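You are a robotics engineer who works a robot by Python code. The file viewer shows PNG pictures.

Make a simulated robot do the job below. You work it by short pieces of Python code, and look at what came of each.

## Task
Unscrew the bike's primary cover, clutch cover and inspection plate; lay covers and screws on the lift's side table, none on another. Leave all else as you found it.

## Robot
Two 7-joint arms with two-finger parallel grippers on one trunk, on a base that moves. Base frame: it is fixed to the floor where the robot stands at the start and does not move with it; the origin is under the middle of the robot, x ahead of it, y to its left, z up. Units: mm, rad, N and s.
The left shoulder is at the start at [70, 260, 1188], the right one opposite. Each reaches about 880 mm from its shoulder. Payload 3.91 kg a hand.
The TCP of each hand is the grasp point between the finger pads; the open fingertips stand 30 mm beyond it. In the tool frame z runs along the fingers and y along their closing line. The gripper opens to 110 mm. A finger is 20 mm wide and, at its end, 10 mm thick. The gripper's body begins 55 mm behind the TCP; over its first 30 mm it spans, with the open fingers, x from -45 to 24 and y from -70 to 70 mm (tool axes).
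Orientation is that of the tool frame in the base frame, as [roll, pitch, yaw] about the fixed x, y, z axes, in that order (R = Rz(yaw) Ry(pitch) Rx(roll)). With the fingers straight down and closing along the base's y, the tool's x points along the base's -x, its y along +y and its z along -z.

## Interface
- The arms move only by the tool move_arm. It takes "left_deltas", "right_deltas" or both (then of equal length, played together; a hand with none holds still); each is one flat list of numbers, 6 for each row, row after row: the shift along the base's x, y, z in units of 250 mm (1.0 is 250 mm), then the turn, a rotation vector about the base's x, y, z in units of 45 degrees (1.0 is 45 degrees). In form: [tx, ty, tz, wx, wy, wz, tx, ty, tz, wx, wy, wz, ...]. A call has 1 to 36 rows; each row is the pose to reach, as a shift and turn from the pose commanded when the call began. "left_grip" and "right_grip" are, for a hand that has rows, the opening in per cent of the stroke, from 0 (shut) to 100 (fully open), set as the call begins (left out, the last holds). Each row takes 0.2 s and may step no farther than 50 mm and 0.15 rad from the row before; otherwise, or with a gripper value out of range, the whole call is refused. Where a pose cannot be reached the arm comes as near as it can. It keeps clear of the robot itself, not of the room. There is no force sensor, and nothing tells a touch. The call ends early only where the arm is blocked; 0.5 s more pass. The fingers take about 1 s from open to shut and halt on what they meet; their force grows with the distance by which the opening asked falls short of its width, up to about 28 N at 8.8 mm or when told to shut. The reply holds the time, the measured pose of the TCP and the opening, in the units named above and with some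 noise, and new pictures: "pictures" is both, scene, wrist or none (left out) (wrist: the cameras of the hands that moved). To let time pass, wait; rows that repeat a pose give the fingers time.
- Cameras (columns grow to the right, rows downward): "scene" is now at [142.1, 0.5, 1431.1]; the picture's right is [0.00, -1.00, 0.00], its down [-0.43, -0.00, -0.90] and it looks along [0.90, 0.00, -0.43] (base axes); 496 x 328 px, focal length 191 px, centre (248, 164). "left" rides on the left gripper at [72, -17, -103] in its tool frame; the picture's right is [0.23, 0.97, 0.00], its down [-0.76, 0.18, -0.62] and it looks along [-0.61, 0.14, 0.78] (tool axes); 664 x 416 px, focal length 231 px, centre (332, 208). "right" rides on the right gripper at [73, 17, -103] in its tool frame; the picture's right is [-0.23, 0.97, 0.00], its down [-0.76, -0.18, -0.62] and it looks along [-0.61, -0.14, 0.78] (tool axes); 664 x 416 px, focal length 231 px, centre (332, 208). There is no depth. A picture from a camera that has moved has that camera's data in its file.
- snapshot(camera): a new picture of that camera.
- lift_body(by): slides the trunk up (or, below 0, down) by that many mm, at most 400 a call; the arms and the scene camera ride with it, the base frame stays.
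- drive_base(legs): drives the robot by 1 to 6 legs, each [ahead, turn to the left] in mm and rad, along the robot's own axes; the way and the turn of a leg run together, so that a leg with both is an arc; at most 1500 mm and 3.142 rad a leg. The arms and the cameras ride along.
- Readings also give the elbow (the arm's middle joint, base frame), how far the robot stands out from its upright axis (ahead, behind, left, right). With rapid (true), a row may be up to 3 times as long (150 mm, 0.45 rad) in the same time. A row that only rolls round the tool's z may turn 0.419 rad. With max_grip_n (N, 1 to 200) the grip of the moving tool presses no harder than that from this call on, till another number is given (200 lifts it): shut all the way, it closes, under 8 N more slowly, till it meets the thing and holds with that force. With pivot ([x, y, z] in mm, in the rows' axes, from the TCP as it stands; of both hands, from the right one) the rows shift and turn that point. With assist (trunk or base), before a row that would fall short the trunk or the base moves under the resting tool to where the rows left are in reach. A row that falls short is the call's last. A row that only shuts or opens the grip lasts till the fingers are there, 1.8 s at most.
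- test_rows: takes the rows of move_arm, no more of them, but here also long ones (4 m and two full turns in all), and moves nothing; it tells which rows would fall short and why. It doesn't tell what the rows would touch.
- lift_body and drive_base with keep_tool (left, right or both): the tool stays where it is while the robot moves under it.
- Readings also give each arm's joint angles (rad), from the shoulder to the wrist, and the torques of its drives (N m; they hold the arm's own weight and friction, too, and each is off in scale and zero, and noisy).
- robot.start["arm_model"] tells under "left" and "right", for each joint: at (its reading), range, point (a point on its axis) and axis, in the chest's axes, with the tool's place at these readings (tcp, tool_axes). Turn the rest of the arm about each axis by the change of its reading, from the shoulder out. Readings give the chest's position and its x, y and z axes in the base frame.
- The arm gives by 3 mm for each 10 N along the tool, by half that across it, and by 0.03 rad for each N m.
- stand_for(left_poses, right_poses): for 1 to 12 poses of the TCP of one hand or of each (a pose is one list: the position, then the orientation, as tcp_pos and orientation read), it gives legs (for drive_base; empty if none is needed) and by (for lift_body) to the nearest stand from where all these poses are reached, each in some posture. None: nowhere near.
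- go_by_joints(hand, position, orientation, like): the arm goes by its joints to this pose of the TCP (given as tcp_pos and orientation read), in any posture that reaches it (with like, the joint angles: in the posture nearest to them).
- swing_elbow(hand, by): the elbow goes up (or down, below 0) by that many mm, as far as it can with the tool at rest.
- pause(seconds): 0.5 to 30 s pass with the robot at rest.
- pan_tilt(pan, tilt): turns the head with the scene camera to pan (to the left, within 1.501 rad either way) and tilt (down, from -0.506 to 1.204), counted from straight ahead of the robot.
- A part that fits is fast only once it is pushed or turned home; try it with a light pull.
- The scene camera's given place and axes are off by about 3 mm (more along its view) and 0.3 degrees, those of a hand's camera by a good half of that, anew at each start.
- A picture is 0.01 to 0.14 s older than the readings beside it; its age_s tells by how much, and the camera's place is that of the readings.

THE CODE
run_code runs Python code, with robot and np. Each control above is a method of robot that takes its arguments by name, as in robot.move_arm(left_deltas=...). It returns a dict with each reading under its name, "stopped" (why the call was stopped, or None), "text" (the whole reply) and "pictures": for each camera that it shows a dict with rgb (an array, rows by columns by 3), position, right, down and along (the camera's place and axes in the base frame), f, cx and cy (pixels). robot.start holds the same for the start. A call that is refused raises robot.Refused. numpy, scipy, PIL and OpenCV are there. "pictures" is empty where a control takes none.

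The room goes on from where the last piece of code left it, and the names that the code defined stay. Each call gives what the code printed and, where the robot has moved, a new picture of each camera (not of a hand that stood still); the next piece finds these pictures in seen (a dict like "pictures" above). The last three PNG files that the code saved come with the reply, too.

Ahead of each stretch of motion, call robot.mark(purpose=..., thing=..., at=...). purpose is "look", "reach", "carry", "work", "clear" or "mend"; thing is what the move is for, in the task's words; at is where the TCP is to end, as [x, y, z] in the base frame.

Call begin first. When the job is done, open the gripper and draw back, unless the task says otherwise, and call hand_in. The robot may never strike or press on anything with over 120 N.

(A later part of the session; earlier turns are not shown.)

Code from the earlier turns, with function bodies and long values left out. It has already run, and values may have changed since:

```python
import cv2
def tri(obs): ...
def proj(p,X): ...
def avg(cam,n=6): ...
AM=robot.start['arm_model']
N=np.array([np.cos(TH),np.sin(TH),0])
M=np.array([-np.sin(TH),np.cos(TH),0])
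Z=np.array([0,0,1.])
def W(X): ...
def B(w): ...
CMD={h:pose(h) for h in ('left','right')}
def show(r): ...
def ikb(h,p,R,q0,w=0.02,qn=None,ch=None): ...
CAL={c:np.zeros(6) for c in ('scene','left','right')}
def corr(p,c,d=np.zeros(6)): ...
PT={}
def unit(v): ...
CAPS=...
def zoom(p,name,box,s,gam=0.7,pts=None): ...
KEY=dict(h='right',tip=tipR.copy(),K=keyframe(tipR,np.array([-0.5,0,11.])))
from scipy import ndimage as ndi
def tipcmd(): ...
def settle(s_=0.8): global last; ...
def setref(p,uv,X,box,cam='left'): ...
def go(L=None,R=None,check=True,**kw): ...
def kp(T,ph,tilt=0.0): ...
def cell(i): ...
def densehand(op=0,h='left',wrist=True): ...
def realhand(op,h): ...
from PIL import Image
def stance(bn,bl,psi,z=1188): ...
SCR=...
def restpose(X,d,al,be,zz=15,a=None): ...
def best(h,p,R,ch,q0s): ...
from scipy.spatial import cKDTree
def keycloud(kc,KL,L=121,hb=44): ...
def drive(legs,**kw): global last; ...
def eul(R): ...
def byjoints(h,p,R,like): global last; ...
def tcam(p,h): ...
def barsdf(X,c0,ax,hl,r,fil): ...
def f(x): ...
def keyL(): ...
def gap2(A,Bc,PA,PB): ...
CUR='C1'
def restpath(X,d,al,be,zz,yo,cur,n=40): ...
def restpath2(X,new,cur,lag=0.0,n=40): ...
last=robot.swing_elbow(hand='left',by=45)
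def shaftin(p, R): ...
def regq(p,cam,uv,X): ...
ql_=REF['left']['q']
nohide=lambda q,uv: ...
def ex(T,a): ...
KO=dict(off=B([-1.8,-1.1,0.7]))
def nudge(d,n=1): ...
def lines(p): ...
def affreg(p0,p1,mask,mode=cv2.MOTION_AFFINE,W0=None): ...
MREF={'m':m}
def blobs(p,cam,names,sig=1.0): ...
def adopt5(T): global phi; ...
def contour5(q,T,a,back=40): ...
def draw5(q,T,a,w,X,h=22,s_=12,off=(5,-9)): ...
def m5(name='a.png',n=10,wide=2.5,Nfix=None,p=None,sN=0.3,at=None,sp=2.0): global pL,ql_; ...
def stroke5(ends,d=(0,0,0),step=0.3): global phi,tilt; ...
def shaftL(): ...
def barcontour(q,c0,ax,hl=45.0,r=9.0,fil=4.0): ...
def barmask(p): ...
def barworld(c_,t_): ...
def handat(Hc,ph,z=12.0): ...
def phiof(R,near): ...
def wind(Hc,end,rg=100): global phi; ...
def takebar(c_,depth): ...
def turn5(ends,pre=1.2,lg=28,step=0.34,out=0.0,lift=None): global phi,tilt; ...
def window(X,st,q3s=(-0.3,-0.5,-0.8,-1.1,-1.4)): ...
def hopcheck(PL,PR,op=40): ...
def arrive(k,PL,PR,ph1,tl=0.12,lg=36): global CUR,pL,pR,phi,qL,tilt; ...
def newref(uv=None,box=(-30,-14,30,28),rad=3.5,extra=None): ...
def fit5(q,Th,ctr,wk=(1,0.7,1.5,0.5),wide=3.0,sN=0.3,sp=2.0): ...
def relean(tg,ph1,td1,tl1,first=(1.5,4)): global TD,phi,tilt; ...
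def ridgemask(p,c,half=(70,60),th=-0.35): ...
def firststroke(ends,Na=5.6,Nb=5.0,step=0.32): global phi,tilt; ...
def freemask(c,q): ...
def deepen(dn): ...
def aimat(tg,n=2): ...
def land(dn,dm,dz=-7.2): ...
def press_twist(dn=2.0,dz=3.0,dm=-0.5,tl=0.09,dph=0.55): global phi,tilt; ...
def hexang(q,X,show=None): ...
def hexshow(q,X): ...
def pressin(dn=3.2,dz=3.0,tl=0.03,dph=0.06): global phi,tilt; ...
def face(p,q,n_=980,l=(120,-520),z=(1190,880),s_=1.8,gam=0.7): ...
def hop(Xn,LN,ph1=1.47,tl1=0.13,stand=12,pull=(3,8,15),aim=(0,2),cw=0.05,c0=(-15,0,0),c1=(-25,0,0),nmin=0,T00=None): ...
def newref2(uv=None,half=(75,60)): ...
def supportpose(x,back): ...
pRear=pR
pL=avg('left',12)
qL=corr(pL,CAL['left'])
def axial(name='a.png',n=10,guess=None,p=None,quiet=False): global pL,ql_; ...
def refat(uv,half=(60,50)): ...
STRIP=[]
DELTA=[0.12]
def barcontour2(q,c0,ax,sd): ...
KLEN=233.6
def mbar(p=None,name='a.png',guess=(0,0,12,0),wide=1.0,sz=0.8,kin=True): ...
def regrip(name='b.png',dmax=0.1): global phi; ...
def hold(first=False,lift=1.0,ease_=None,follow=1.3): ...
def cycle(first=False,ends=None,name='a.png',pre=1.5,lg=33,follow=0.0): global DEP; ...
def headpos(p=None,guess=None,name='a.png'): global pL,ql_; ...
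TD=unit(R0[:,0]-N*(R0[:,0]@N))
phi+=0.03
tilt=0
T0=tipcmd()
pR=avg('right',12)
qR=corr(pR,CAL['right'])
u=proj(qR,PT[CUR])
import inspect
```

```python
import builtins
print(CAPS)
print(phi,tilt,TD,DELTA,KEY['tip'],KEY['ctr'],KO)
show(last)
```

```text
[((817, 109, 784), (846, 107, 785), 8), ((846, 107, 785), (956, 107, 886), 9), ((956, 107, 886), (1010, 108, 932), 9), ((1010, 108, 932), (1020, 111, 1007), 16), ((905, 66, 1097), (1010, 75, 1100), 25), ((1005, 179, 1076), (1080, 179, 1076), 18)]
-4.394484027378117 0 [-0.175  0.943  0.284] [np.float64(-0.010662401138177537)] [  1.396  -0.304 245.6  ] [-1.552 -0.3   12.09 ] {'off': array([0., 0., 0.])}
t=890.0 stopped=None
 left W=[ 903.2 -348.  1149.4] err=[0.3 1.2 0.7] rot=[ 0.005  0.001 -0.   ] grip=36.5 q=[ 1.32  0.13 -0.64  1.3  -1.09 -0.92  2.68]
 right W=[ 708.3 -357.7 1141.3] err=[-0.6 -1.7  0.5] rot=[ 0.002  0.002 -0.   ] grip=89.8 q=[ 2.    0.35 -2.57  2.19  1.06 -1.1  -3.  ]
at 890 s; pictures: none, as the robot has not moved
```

```python
import re
def nodef(s):
    out=[];skip=False
    for l in s.split('\n'):
        if l.startswith('def '): skip=True;continue
        if skip and l.startswith(' '): continue
        skip=False;out.append(l)
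    return '\n'.join(out)
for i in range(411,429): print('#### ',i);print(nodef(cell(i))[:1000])
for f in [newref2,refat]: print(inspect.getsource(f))
```

```text
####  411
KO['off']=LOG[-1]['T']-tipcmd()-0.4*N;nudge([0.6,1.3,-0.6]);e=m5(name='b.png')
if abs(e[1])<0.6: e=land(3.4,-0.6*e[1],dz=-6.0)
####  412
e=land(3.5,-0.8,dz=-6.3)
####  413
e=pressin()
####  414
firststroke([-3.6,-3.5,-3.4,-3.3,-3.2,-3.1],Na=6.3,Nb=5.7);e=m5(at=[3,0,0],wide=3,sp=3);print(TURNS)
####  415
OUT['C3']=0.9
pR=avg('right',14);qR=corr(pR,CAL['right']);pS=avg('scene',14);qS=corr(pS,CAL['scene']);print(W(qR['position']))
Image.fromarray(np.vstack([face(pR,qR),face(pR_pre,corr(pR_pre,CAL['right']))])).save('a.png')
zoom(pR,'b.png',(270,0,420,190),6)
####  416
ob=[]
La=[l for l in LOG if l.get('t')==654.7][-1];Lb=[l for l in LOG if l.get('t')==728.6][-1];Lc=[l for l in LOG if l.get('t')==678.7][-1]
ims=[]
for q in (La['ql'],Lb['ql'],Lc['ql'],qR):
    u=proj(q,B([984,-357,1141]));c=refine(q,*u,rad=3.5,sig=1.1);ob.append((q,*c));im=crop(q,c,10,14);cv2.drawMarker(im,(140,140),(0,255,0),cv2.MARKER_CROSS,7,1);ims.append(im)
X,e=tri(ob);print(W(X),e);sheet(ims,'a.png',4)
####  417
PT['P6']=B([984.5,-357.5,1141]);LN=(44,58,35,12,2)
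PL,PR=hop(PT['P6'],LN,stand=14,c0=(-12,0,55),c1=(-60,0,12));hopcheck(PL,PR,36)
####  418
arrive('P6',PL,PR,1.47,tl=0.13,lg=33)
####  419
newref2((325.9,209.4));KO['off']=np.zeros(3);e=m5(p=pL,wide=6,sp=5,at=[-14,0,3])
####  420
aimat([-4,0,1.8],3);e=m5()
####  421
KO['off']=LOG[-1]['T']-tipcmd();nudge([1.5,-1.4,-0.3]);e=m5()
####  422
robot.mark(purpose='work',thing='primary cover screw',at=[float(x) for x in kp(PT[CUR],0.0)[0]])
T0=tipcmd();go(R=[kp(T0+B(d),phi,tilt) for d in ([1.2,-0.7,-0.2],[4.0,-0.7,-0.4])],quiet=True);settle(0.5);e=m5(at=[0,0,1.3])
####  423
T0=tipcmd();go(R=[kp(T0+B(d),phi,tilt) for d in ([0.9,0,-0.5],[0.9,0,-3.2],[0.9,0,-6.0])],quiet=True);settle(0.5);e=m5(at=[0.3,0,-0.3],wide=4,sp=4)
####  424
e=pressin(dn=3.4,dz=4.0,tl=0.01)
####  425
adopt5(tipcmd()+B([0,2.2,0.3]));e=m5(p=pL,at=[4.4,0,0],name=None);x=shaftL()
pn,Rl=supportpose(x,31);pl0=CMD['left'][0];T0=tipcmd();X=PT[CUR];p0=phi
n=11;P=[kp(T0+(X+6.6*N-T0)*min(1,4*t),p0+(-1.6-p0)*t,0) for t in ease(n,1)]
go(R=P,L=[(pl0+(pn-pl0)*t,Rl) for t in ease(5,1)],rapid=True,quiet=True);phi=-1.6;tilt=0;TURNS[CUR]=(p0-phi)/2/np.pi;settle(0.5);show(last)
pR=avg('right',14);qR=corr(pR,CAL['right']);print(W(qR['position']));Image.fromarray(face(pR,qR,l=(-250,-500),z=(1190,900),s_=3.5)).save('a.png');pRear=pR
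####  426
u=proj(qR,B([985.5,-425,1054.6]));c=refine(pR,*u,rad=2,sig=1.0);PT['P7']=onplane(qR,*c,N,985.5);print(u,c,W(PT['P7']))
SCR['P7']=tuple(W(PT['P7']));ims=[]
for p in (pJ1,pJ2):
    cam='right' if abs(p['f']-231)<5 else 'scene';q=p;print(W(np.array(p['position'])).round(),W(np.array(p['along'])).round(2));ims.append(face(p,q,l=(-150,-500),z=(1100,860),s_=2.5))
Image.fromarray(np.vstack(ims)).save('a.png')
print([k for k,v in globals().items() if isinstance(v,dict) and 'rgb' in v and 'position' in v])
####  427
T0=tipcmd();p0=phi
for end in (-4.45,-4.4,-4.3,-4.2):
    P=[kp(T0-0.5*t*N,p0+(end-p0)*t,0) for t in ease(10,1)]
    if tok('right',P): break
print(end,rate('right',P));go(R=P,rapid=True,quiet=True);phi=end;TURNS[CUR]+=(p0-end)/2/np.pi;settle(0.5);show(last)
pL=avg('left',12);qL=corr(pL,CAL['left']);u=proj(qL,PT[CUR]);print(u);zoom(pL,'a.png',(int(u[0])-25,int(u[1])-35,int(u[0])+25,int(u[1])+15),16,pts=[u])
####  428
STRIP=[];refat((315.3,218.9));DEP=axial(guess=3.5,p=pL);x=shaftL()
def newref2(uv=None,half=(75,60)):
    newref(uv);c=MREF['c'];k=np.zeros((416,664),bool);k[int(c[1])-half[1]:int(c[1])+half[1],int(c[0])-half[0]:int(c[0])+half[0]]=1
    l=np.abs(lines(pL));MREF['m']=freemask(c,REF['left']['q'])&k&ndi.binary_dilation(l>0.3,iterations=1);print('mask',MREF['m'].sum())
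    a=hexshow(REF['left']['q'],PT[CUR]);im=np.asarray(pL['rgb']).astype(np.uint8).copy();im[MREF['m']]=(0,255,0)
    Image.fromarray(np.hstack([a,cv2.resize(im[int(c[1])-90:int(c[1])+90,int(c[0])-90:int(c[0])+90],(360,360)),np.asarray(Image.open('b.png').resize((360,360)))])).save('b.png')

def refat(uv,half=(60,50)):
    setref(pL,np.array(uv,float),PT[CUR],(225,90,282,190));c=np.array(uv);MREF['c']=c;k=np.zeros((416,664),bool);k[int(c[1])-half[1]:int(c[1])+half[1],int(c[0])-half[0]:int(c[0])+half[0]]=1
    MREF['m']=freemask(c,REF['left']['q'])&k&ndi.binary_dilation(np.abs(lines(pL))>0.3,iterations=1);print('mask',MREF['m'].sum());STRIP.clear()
at 890 s; pictures: none, as the robot has not moved
```

```python
pS=avg('scene',10);qS=corr(pS,CAL['scene']);pR=avg('right',10);qR=corr(pR,CAL['right'])
im=cv2.resize(np.asarray(pS['rgb']).astype(np.uint8),None,fx=2.5,fy=2.5,interpolation=cv2.INTER_CUBIC);Image.fromarray(im).save('a.png')
Image.fromarray(face(pRear,corr(pRear,CAL['right']),l=(-250,-500),z=(1190,880),s_=3.2)).save('b.png')
im=cv2.resize(np.asarray(pR['rgb']).astype(np.uint8),None,fx=2,fy=2,interpolation=cv2.INTER_CUBIC);Image.fromarray(im).save('c.png')
```

```text
at 890 s; pictures: a.png, b.png, c.png
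```

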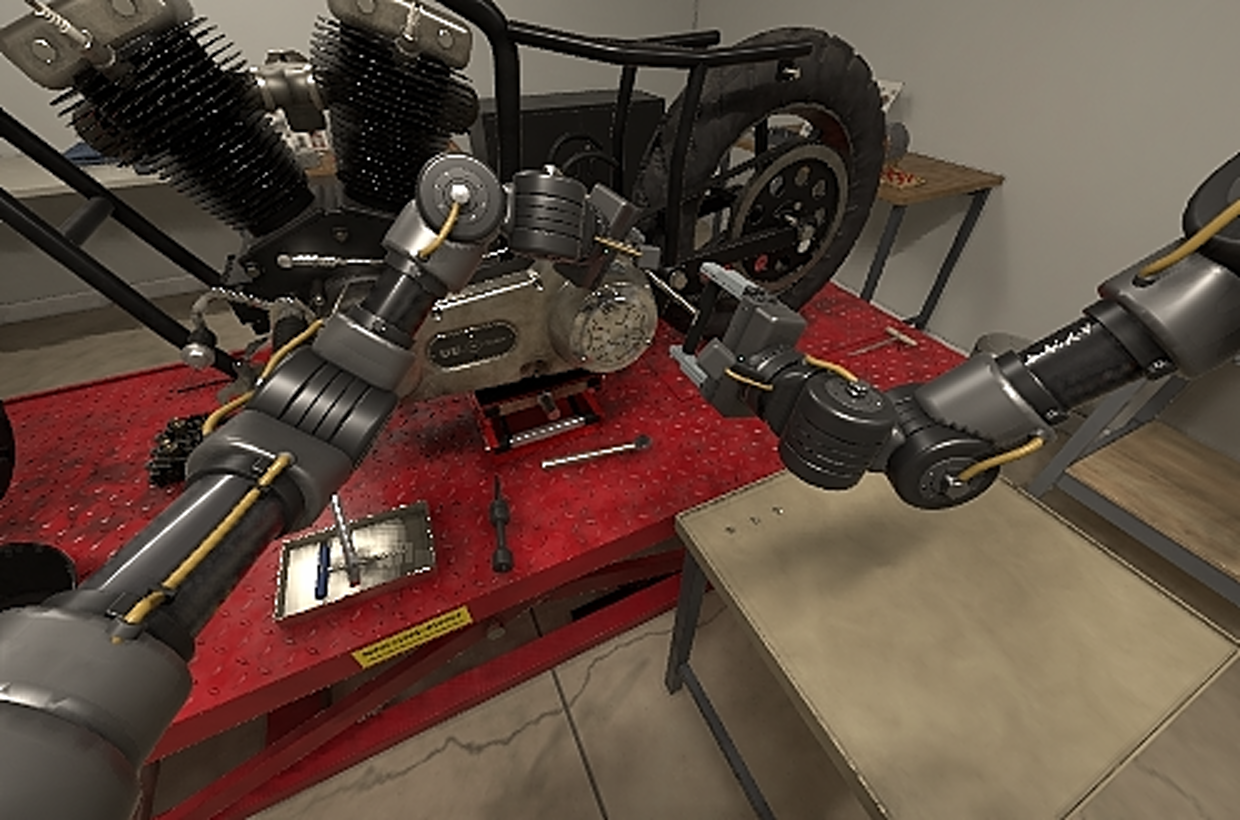

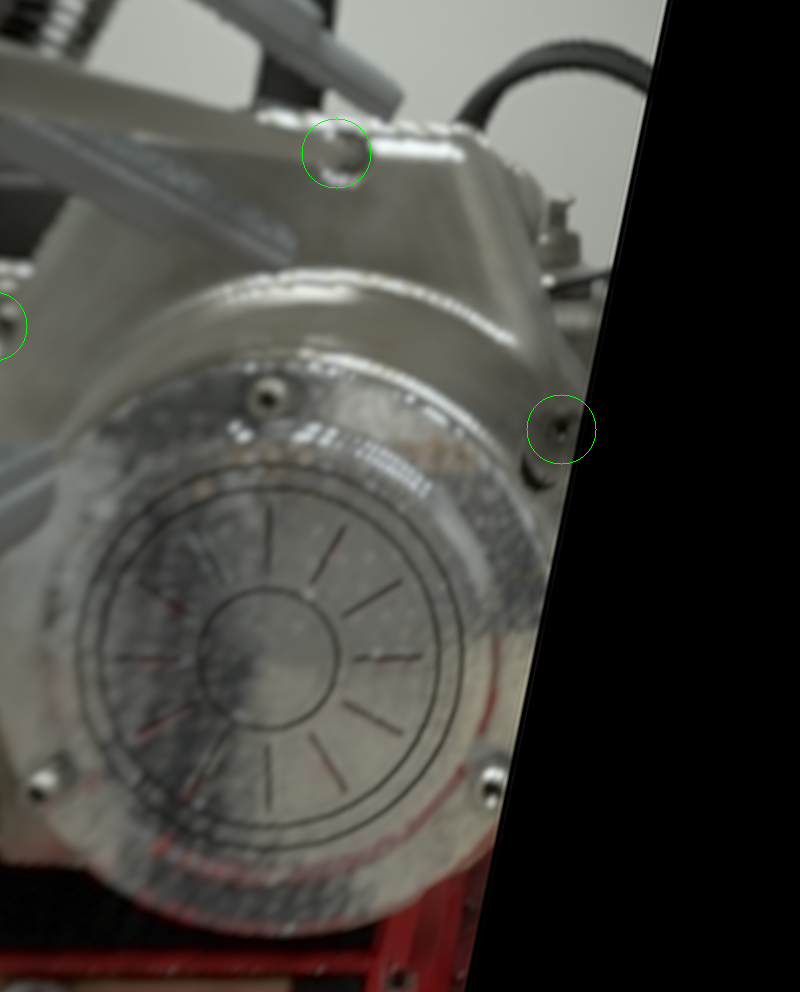

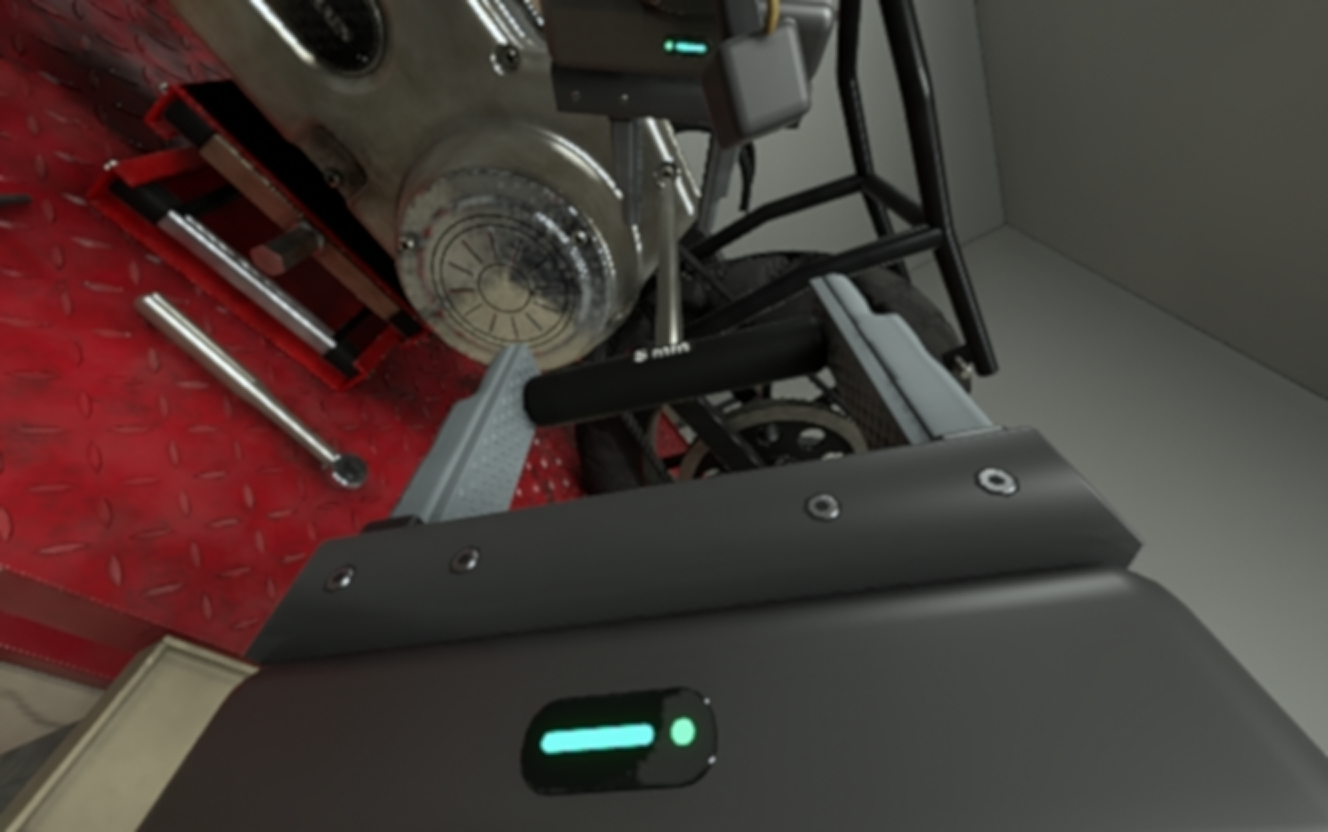

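```python
def humpgap(X):
    r_=np.hypot(X[:,1]+349.6,X[:,2]-1009);n=X[:,0]
    g1=np.hypot(np.maximum(r_-82,0),np.maximum(925-5*np.clip(1-r_/70,0,1)-n,0))
    g2=np.where(n>925,r_-(82+(n-925)*0.33),999)
    g3=np.min([np.hypot(np.maximum(np.hypot(X[:,1]-W(PT[k])[1],X[:,2]-W(PT[k])[2])-5,0),np.maximum(919-n,0)) for k in ('C1','C2','C3')],0)
    return np.minimum(np.minimum(g1,g2),np.minimum(g3,976-n))
X=PT['P7'];res=[];TDs=TD.copy()
RH=[np.vstack([handat(X+(4-KLEN)*N,ph)[0]+densehand(110,'right')@handat(X,ph)[1].T]) for ph in np.arange(0,6.28,0.13)]
tree=cKDTree(np.vstack(RH));HL=np.vstack([realhand(36,'left'),realhand(9,'left')]);DL=densehand(36,'left')
print(len(DL),len(HL))
def evalrest(X,d,al,be,zz):
    p,R=restpose(X,d,al,be,zz=zz);t=R.T@(X-p);xv=72+(t[0]-72)*48/(t[2]+103)
    return round(tree.query(p+DL@R.T)[0].min(),1),round(humpgap(W(p+HL@R.T)).min(),1),round(xv,1)
print('P6 like',evalrest(X,75,58,60,12))
for d in (78,82,86):
    for al in (58,62,66):
        for zz in (12,18,21):
            print(d,al,zz,evalrest(X,d,al,60,zz),end=' | ')
        print()
for be in (35,45,55,65,75):
    p,R=restpose(X,82,62,be,zz=18);q,e,er=ikb('left',p,R,np.array(last['left_joint angles']),w=0.01);print(be,q.round(2),round(e,1),round(er,3))
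print(np.array(AM['left']['range']).round(2).T)
```

```text
359 604
P6 like (np.float64(4.1), np.float64(-21.7), np.float64(29.9))
78 58 12 (np.float64(2.7), np.float64(-20.7), np.float64(29.6)) | 78 58 18 (np.float64(2.5), np.float64(2.0), np.float64(31.2)) | 78 58 21 (np.float64(2.1), np.float64(3.6), np.float64(31.9)) | 
78 62 12 (np.float64(4.7), np.float64(0.0), np.float64(27.4)) | 78 62 18 (np.float64(2.7), np.float64(2.4), np.float64(29.1)) | 78 62 21 (np.float64(0.6), np.float64(3.8), np.float64(29.9)) | 
78 66 12 (np.float64(7.1), np.float64(0.5), np.float64(25.1)) | 78 66 18 (np.float64(5.5), np.float64(2.9), np.float64(27.0)) | 78 66 21 (np.float64(3.8), np.float64(4.1), np.float64(27.8)) | 
82 58 12 (np.float64(0.4), np.float64(2.9), np.float64(29.1)) | 82 58 18 (np.float64(4.3), np.float64(6.0), np.float64(30.7)) | 82 58 21 (np.float64(4.8), np.float64(7.6), np.float64(31.4)) | 
82 62 12 (np.float64(3.0), np.float64(3.6), np.float64(26.8)) | 82 62 18 (np.float64(3.7), np.float64(6.4), np.float64(28.5)) | 82 62 21 (np.float64(4.6), np.float64(7.8), np.float64(29.3)) | 
82 66 12 (np.float64(3.1), np.float64(4.5), np.float64(24.5)) | 82 66 18 (np.float64(3.0), np.float64(6.9), np.float64(26.3)) | 82 66 21 (np.float64(1.9), np.float64(8.1), np.float64(27.2)) | 
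86 58 12 (np.float64(1.8), np.float64(6.9), np.float64(28.7)) | 86 58 18 (np.float64(2.5), np.float64(10.0), np.float64(30.2)) | 86 58 21 (np.float64(4.8), np.float64(11.6), np.float64(31.0)) | 
86 62 12 (np.float64(0.4), np.float64(7.6), np.float64(26.3)) | 86 62 18 (np.float64(4.5), np.float64(10.4), np.float64(28.0)) | 86 62 21 (np.float64(4.3), np.float64(11.8), np.float64(28.8)) | 
86 66 12 (np.float64(1.0), np.float64(8.5), np.float64(23.8)) | 86 66 18 (np.float64(4.5), np.float64(10.9), np.float64(25.7)) | 86 66 21 (np.float64(4.9), np.float64(12.1), np.float64(26.5)) | 
35 [ 1.25  0.06 -0.82  1.11 -0.75 -0.76  2.48] 0.0 0.0
45 [ 1.35 -0.02 -0.8   0.94 -0.92 -0.82  2.47] 0.0 0.0
55 [ 1.45 -0.12 -0.76  0.7  -1.01 -0.88  2.38] 0.0 0.0
65 [ 1.52 -0.25 -0.6   0.42 -0.9  -1.05  2.06] 0.0 0.0
75 [ 1.54 -0.37 -0.38  0.25 -0.39 -1.28  1.44] 0.1 0.0
[[-1.15 -0.4  -2.57  0.03 -1.47 -2.01 -3.  ]
 [ 2.97  2.57  2.57  2.51  1.47  2.01  3.  ]]
at 890 s; pictures: none, as the robot has not moved
```

```python
TD=unit(0.866*M-0.5*Z);LN=(82,62,52,18,5);st=32;w=W(-TD*(st*0.13-1.0))
PL,PR=hop(PT['P7'],LN,ph1=-0.49,tl1=0.13,stand=st,pull=(),aim=(w[1],w[2]),c0=(-22,-25,-5),c1=(-45,-10,14),nmin=12);hopcheck(PL,PR,36)
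HL=realhand(36,'left');KR=np.array([KEY['ctr']+(KEY['tip']-KEY['ctr'])*t for t in np.linspace(0,1,120)])
print([round(humpgap(W(p+HL@R.T)).min()) for p,R in PL]);print([round(humpgap(W(p+KR@R.T)).min()) for p,R in PR]);print([W(p+R@KEY['tip']).round() for p,R in PR])
for ph in (2.2,1.9,1.6,-4.2,-4.5):
    q,e,er=ikb('right',*handat(PT['P7']+(4-KLEN)*N,ph,20),np.r_[1.9,0.4,-2.3,2.1,0.7,-1.05,np.clip(ph+1.4,-2.9,2.9)],w=0.01);print(ph,q.round(2),round(e,1),round(er,3))
```

```text
every row is in reach
R {'n': 12, 'err': np.float64(0.0), 'marg': np.float64(0.0), 'travel': np.float64(4.1), 'maxstep': np.float64(0.37), 'q': array([ 1.8 ,  0.7 , -2.4 ,  1.98,  0.69, -0.55,  1.01])}
L {'n': 12, 'err': np.float64(0.0), 'marg': np.float64(0.3), 'travel': np.float64(0.7), 'maxstep': np.float64(0.07), 'q': array([ 1.44, -0.1 , -0.8 ,  0.75, -0.99, -0.84,  2.43])}
left-bike [11, 10, 7, 9, 14, 18, 19, 19, 17, 11, 3, 0]
tip-bike [34, 37, 32, 27, 23, 18, 15, 12, 10, 7, 4, 2]
left-shaft [18, 18, 18, 18, 18, 19, 19, 18, 17, 16, 16, 16] hands 33
[22, 20, 20, 21, 24, 28, 30, 29, 27, 21, 13, 7]
[25, 30, 36, 33, 29, 26, 22, 19, 15, 11, 5, 1]
[array([ 951., -361., 1139.]), array([ 946., -369., 1135.]), array([ 940., -378., 1129.]), array([ 935., -388., 1121.]), array([ 931., -397., 1112.]), array([ 929., -406., 1102.]), array([ 928., -414., 1092.]), array([ 929., -421., 1082.]), array([ 933., -426., 1073.]), array([ 939., -429., 1066.]), array([ 948., -429., 1060.]), array([ 954., -428., 1057.])]
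2.2 [ 0.67  0.5  -0.73  1.97 -0.05 -0.65  3.  ] 0.0 0.0
1.9 [ 1.21  0.7  -1.62  1.96  0.47 -0.68  3.  ] 0.0 0.0
1.6 [ 1.68  0.55 -2.38  1.94  0.9  -0.78  2.95] 0.0 0.0
-4.2 [ 1.69  0.54 -2.4   1.94  0.91 -0.78 -2.84] 0.0 0.0
-4.5 [ 1.8   0.46 -2.57  1.93  0.95 -0.82 -3.  ] 3.0 0.027
at 890 s; pictures: scene
```

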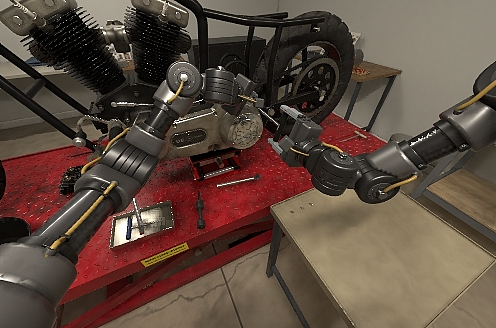

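```python
st=44;w=W(-TD*(st*0.13+0.5))
PL,PR=hop(PT['P7'],LN,ph1=-0.49,tl1=0.13,stand=st,pull=(),aim=(w[1],w[2]),c0=(-22,-25,-5),c1=(-32,-8,18),nmin=12)
print([round(humpgap(W(p+HL@R.T)).min()) for p,R in PL]);print([round(humpgap(W(p+KR@R.T)).min()) for p,R in PR])
arrive('P7',PL,PR,-0.49,tl=0.13,lg=33)
pR=avg('right',14);qR=corr(pR,CAL['right']);print(W(qR['position']));Image.fromarray(face(pR,qR,l=(-200,-500),z=(1160,860),s_=3.2)).save('b.png')
u=proj(qR,PT[CUR]);print(u);zoom(pR,'c.png',(int(u[0])-25,int(u[1])-20,int(u[0])+25,int(u[1])+25),16,pts=[u,proj(qR,tipcmd())])
```

```text
[22, 20, 19, 19, 21, 23, 24, 24, 22, 17, 11, 7]
[25, 30, 36, 34, 31, 28, 25, 23, 20, 16, 11, 8]
t=893.4 stopped=None
 left W=[ 895.7 -419.7 1073.1] err=[ 0.7 -0.1  1.7] rot=[-0.006 -0.001  0.006] grip=36.5 q=[ 1.43 -0.09 -0.79  0.77 -0.98 -0.85  2.43]
 right W=[ 699.2 -459.6 1073.4] err=[ 1.2 -0.7  0.2] rot=[0.005 0.001 0.001] grip=89.8 q=[ 1.54  0.86 -1.98  2.02  0.43 -0.51  0.88]
predicted [323.5 222.7]
[ 597.05  -492.59  1008.882]
[333.798  83.441]
at 893 s; pictures: scene, right, left, a.png, b.png, c.png
```

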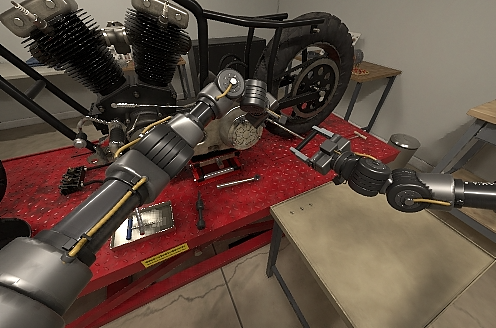

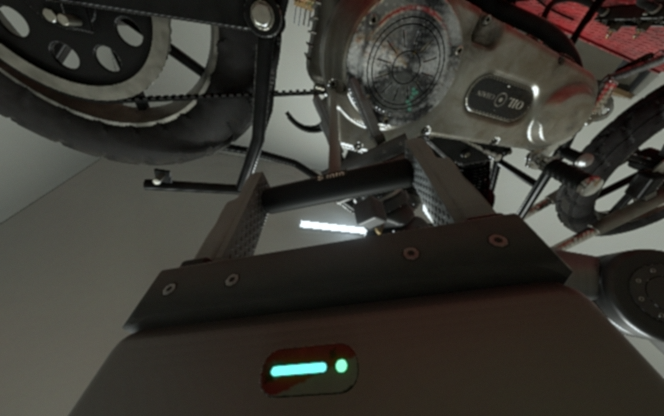

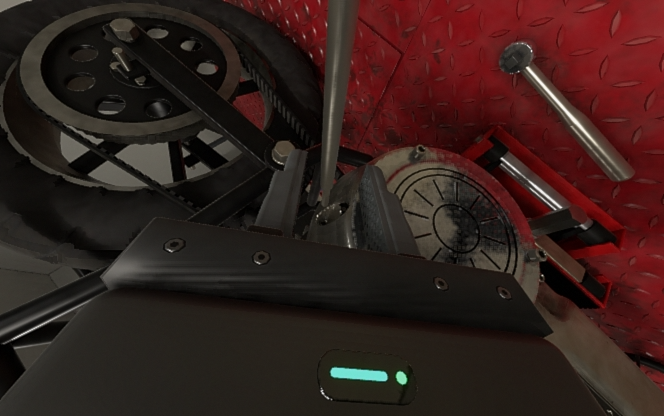

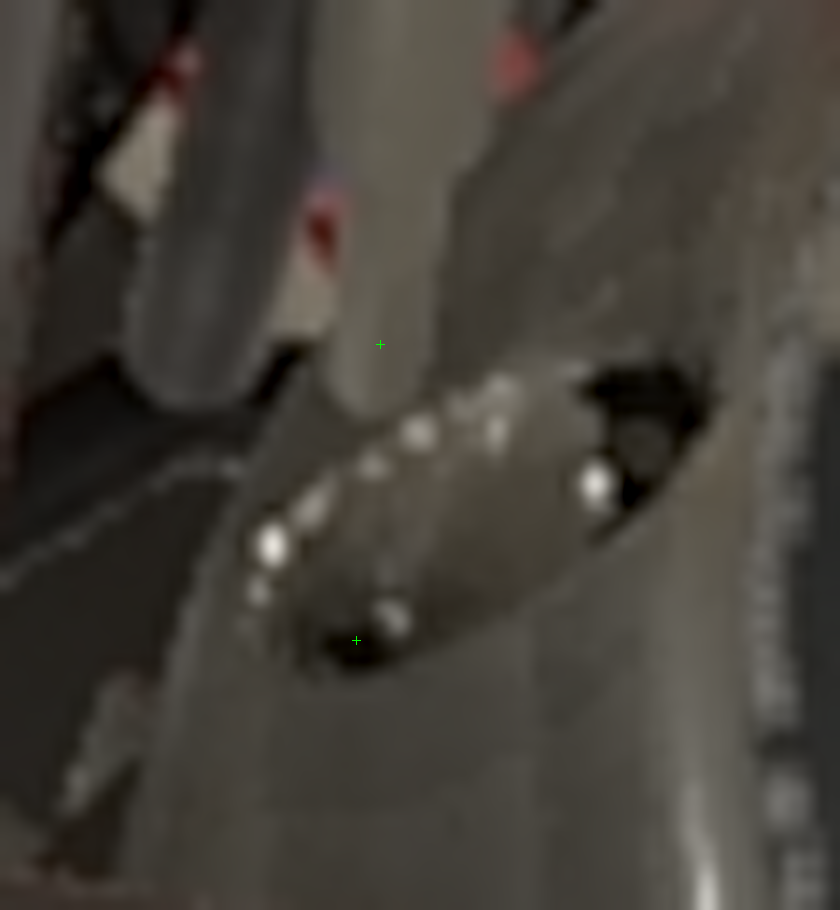

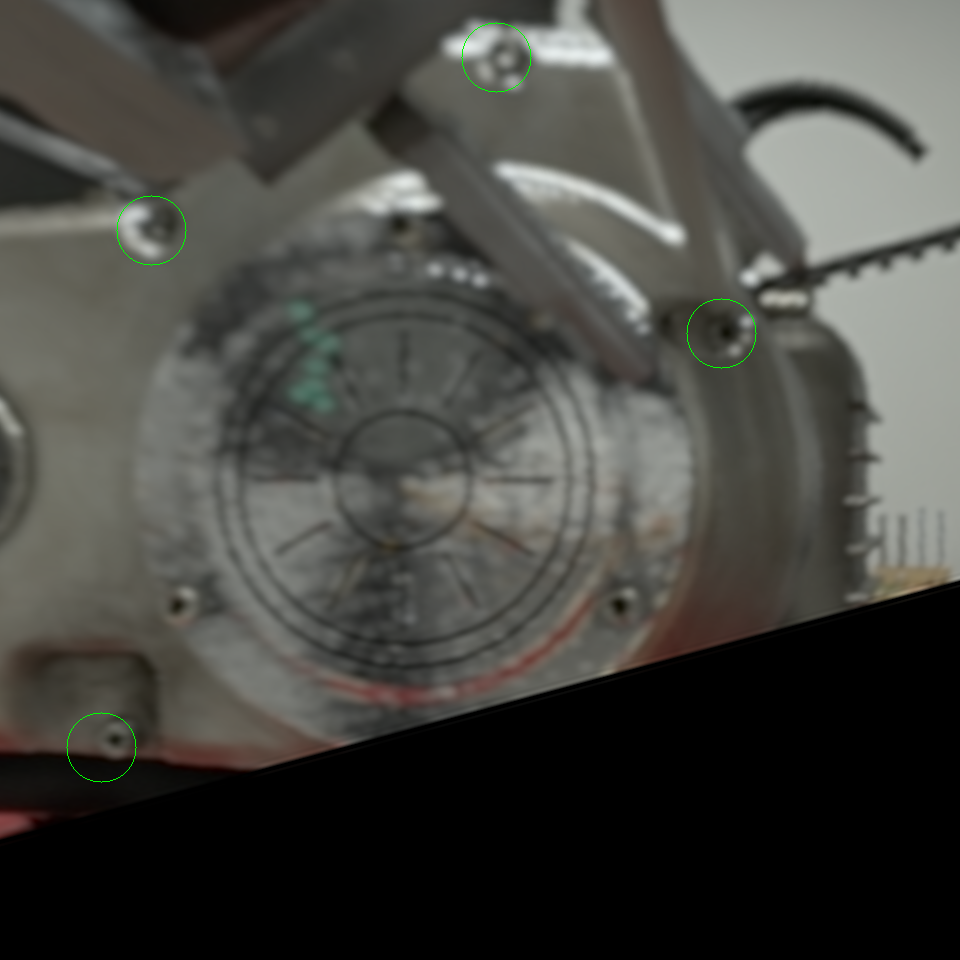

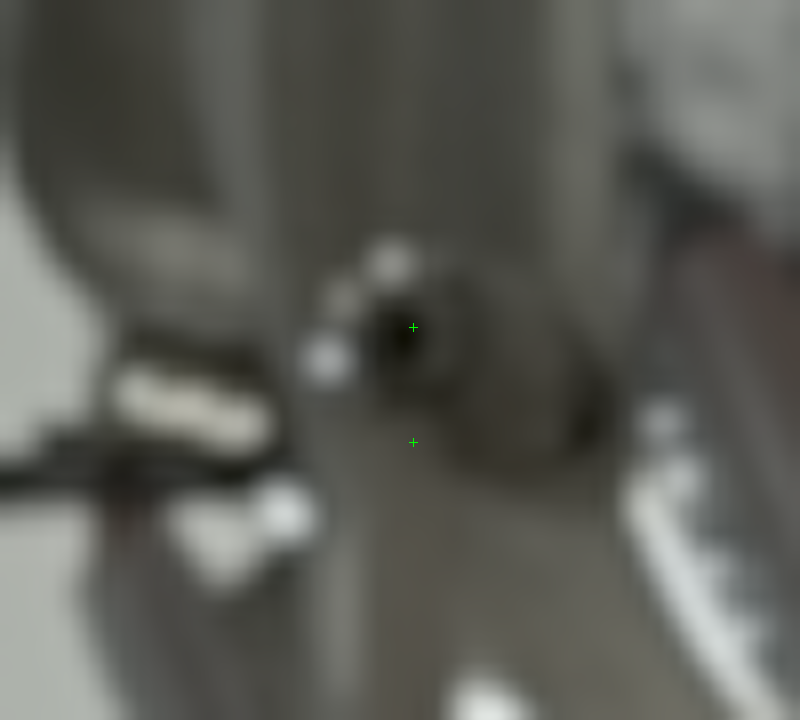

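```python
X,e=tri([(qL,323.5,224.1),(qR,333.0,83.9),(corr(pRear,CAL['right']),*proj(corr(pRear,CAL['right']),PT['P7']))]);print(W(X),e)
def refat2(uv,half=(60,50),polys=()):
    setref(pL,np.array(uv,float),PT[CUR],(225,90,282,190));c=np.array(uv);MREF['c']=c;k=np.zeros((416,664),np.uint8)
    for poly in polys: cv2.fillPoly(k,[np.array(poly,np.int32)],1)
    MREF['m']=(k>0)&ndi.binary_dilation(np.abs(lines(pL))>0.3,iterations=1);print('mask',MREF['m'].sum());STRIP.clear()
    im=np.asarray(pL['rgb']).astype(np.uint8).copy();im[MREF['m']]=(0.5*im[MREF['m']]+[0,120,0]).astype(np.uint8);Image.fromarray(cv2.resize(im[100:300,230:530],None,fx=4,fy=4)).save('b.png')
refat2((323.5,224.1),polys=[[(340,200),(352,196),(352,240),(312,236),(318,229),(338,222)],[(394,160),(430,148),(480,170),(505,215),(505,255),(425,250),(412,215)]])
KO['off']=np.zeros(3);e=m5(p=pL,wide=6,sp=5,at=W(tipcmd()-PT[CUR])+[0,1,3])
```

```text
[ 987.033 -425.338 1056.216] [array([-0.6, -0.6]), array([ 0.6, -0.4]), array([-0.6,  0.1])]
ref shift [0.  1.4]
mask 7525
t 893.4 phi -0.49 tip [-44.02  -4.67   4.07] cmd [-44.   -5.4   3.1] axis [ 0.12  -0.063] score 44 err [ 1.2 -0.7  0.2] scale 0.00 tq [14.87, -1.19, 6.81, 0.68, 3.5, 0.24, 0.23]
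at 893 s; pictures: b.png, a.png
```

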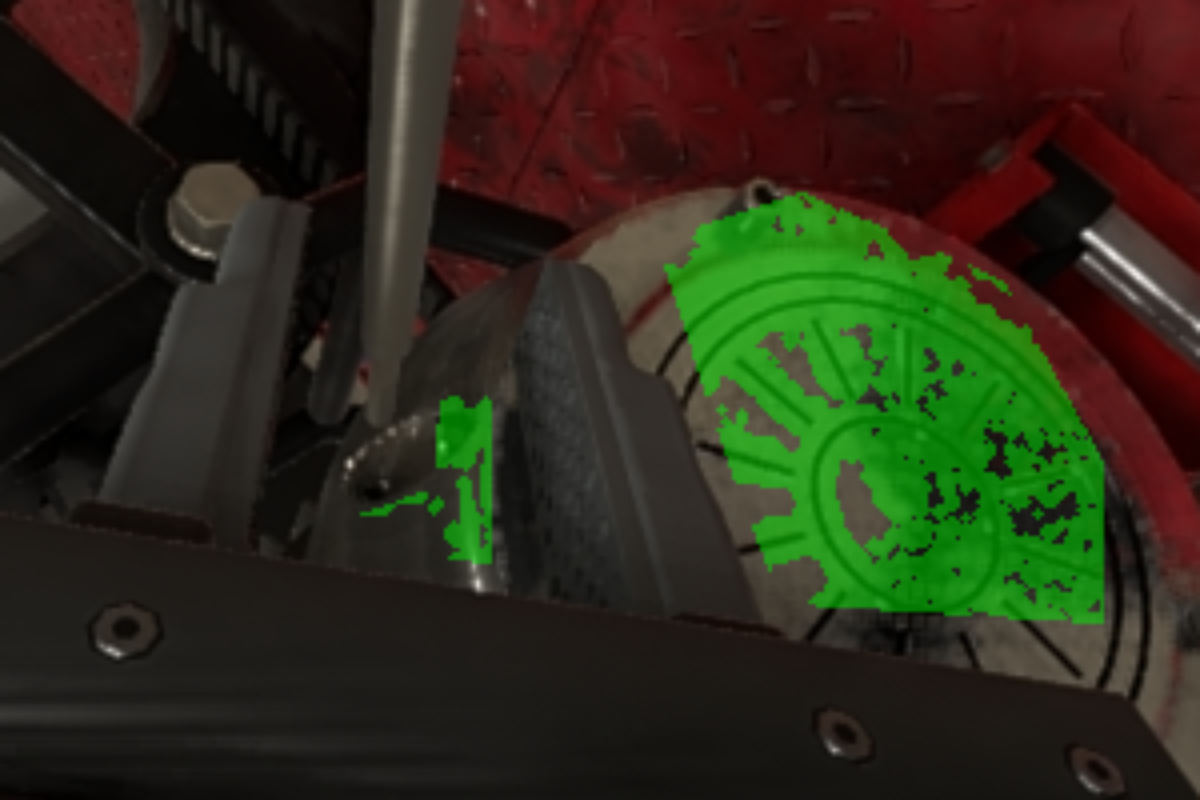

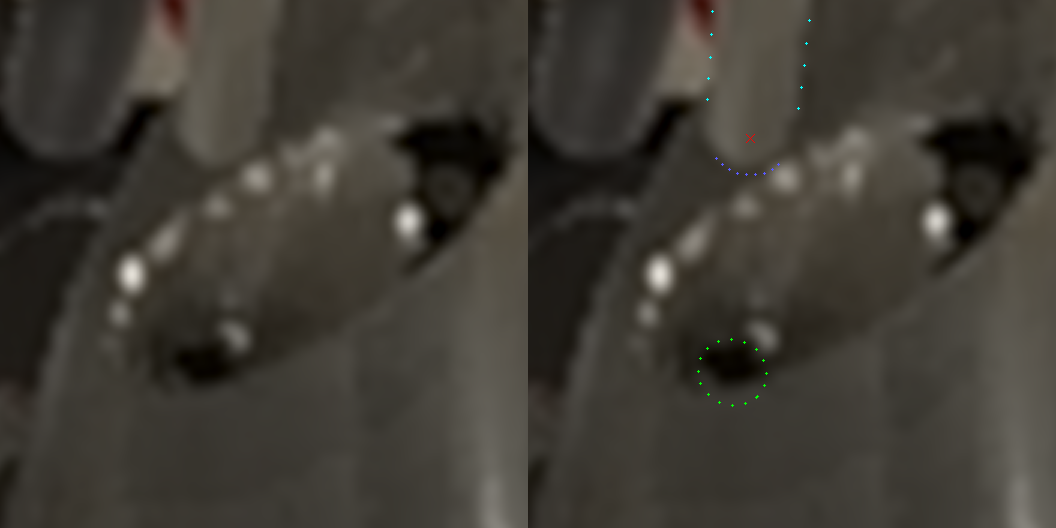

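```python
TP=np.cross(N,TD);print(W(TD),W(TP))
def loc(e): v=B(e);return np.array([v@N,v@TP,v@TD]).round(2)
aimat(W(-4.5*N+1.6*TD),4);e=m5();print(loc(e))
pR=avg('right',12);qR=corr(pR,CAL['right']);u=proj(qR,PT[CUR]);zoom(pR,'c.png',(int(u[0])-20,int(u[1])-15,int(u[0])+20,int(u[1])+25),16,pts=[u,proj(qR,tipcmd())])
```

```text
[-0.     0.866 -0.5  ] [0.    0.5   0.866]
tip in tool [  0.2  -0.1 245.6]
t 895.3 phi -0.49 tip [-4.5   0.44  0.08] cmd [-4.5  1.4 -0.8] axis [ 0.112 -0.062] score 34 err [ 0.4 -0.1 -0.3] scale 0.01 tq [16.56, -0.42, 6.99, 0.43, 3.46, 0.2, 0.27]
[-4.5   0.29  0.34]
at 895 s; pictures: scene, right, a.png, c.png
```

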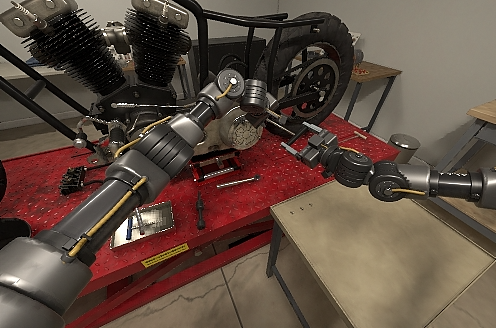

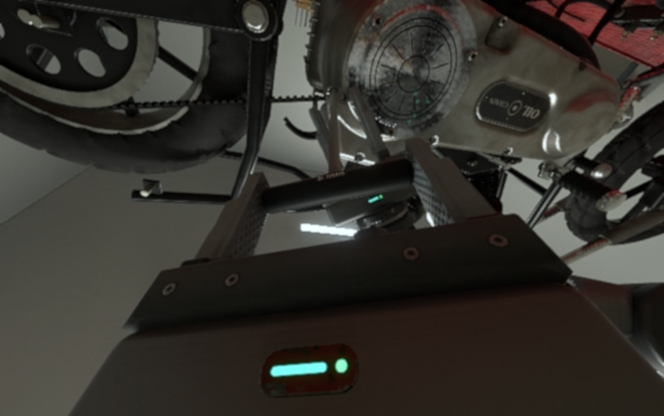

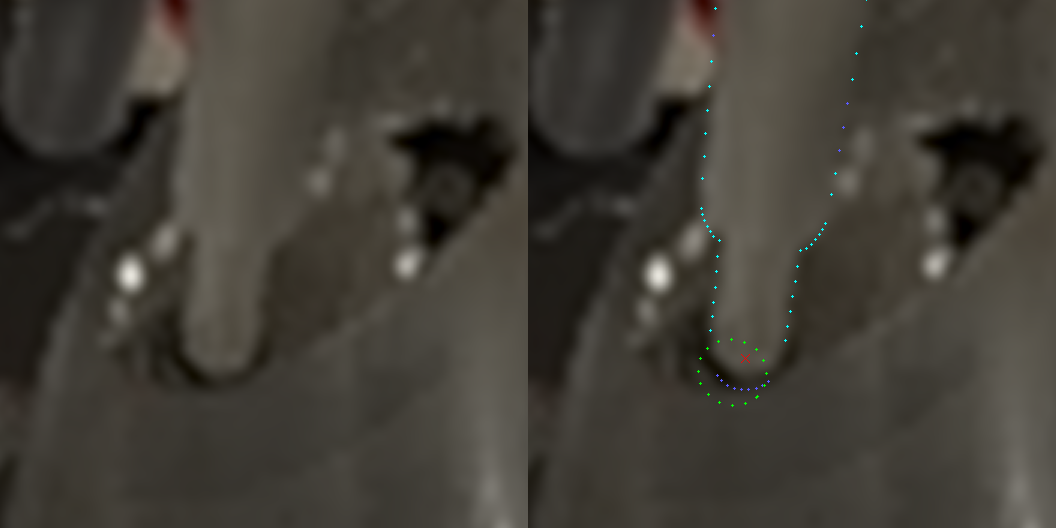

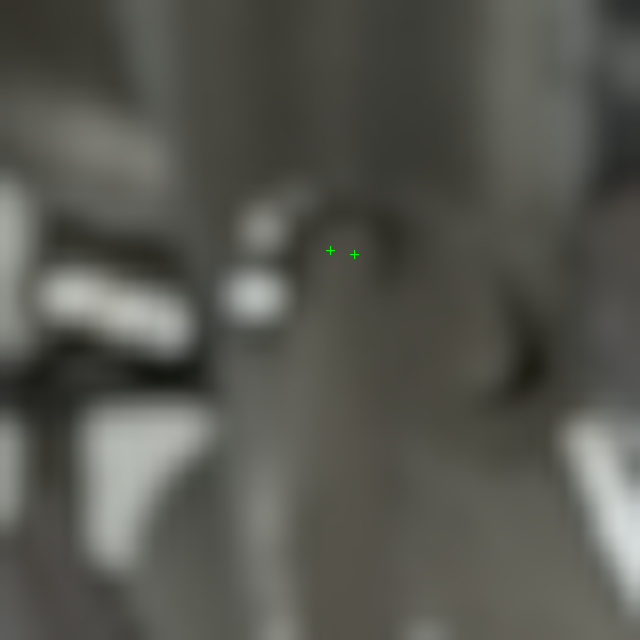

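```python
def V3(n_,p_,d_): return n_*N+p_*np.cross(N,TD)+d_*TD
def land2(dn,dp,dd0,dd=-6.0):
    robot.mark(purpose='work',thing='primary cover screw',at=[float(x) for x in kp(PT[CUR],0.0)[0]])
    T0=tipcmd();go(R=[kp(T0+V3(*d),phi,tilt) for d in ([dn*0.2,dp,dd0],[dn-2.0,dp,dd0],[dn-0.2,dp,dd0-0.4],[dn,dp,dd0+dd*0.55],[dn,dp,dd0+dd])],quiet=True);settle(0.5);e=m5(at=W(V3(0.3,0,-0.5)),wide=4,sp=4);print('loc',loc(e));return e
def pressin2(dn=3.4,dd=4.0,tl=0.01,dph=0.06):
    global phi,tilt
    T0=tipcmd();P=[kp(T0+V3(dn*min(1,2*t),0,dd*t),phi-dph*t,tilt+(tl-tilt)*t) for t in (0.2,0.45,0.75,1)]
    go(R=P,quiet=True);phi-=dph;tilt=tl;settle(0.5);e=m5(at=[3,0,0],wide=4,sp=4,sN=1.5);print('loc',loc(e));return e
e=land2(7.2,-0.1,1.1,-6.0)
```

```text
t 897.2 phi -0.49 tip [ 0.29  0.34 -1.53] cmd [ 2.7 -2.9  1.6] axis [ 0.122 -0.077] score 34 err [-4.7 -0.6  1.1] scale -0.60 tq [17.12, -1.92, 8.18, -1.83, 4.25, -0.32, 0.24]
loc [ 0.29 -1.16  1.06]
at 897 s; pictures: scene, right, a.png
```

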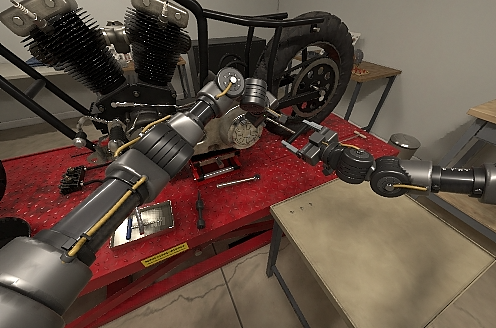

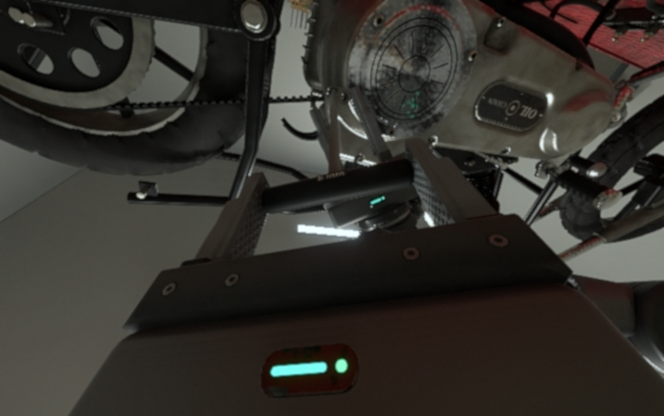

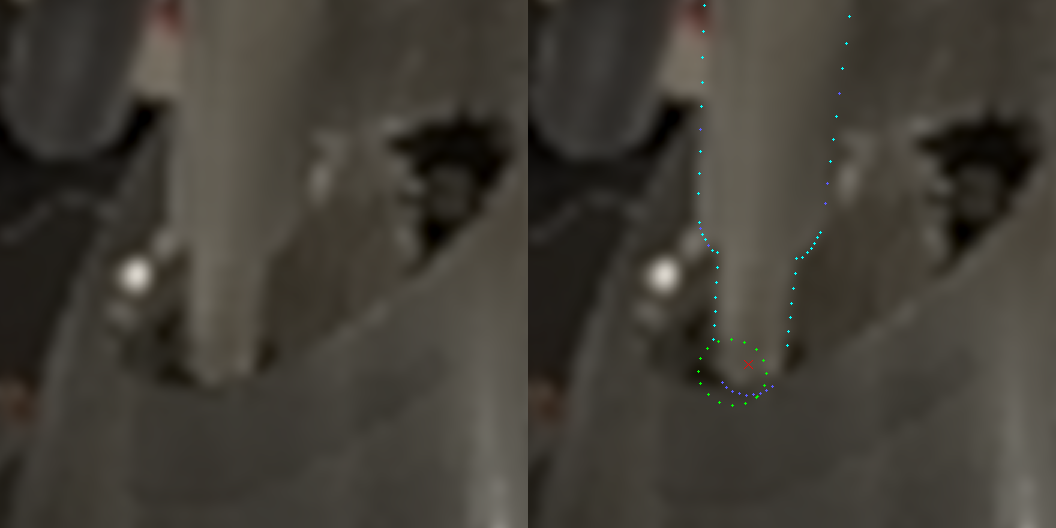

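```python
T0=tipcmd();go(R=[kp(T0+V3(*d),phi,tilt) for d in ([-1.2,0,-0.5],[-2.4,0,-1.0])],quiet=True);settle(0.5);e=m5(at=W(V3(-1.8,0,0.5)),wide=4,sp=4);print('loc',loc(e))
```

```text
t 898.6 phi -0.49 tip [-1.81  0.58  0.75] cmd [ 0.3 -3.8  2.1] axis [ 0.132 -0.071] score 44 err [-0.3  1.8 -0. ] scale 0.03 tq [16.84, 0.05, 7.7, -0.71, 4.04, -0.54, 0.23]
loc [-1.81  0.94  0.12]
at 899 s; pictures: scene, a.png
```

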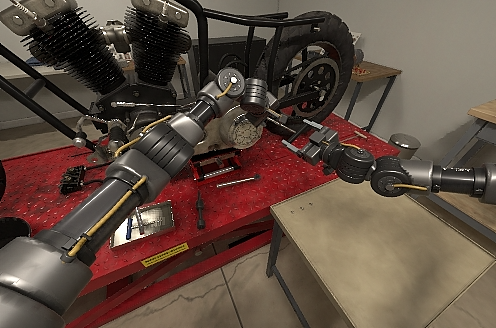

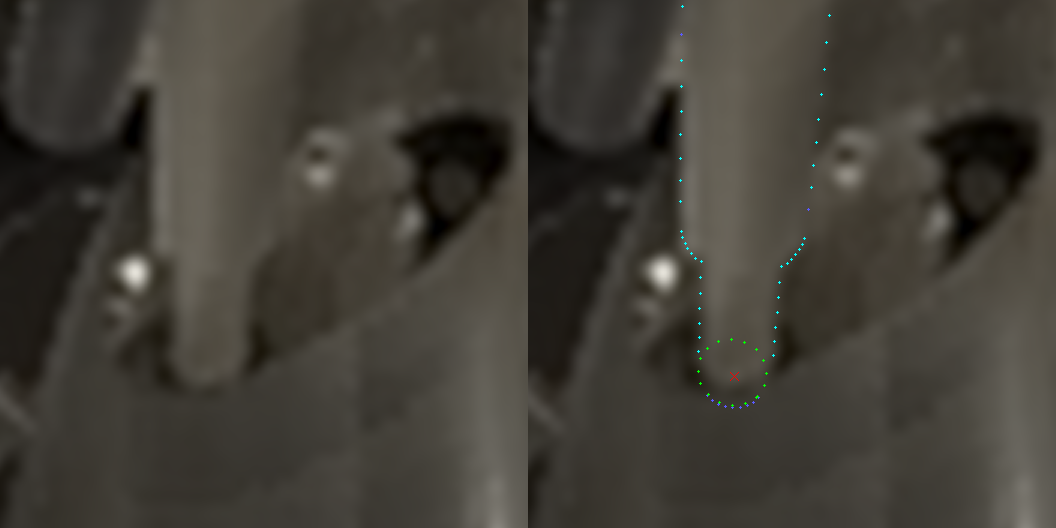

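```python
e=pressin2(dn=3.6,dd=4.2,tl=0.01,dph=0.03);show(last)
```

```text
t 900.3 phi -0.52 tip [ 2.83 -0.29 -0.2 ] cmd [ 3.9 -0.1 -0. ] axis [ 0.012 -0.007] score 42 err [-1.4 -0.8  1.2] scale -0.20 tq [16.77, -0.27, 6.97, 0.02, 3.17, 0.08, 0.28]
loc [ 2.83 -0.32 -0.16]
t=900.3 stopped=None
 left W=[ 894.8 -420.4 1072.1] err=[-0.3 -0.9  0.7] rot=[-0.005 -0.004  0.004] grip=36.5 q=[ 1.44 -0.09 -0.79  0.77 -0.98 -0.85  2.43]
 right W=[ 742.4 -429.  1056.6] err=[-1.4 -0.8  1.2] rot=[ 0.002 -0.     0.007] grip=89.8 q=[ 1.43  0.67 -1.94  1.93  0.61 -0.68  0.72]
at 900 s; pictures: scene, right, a.png
```

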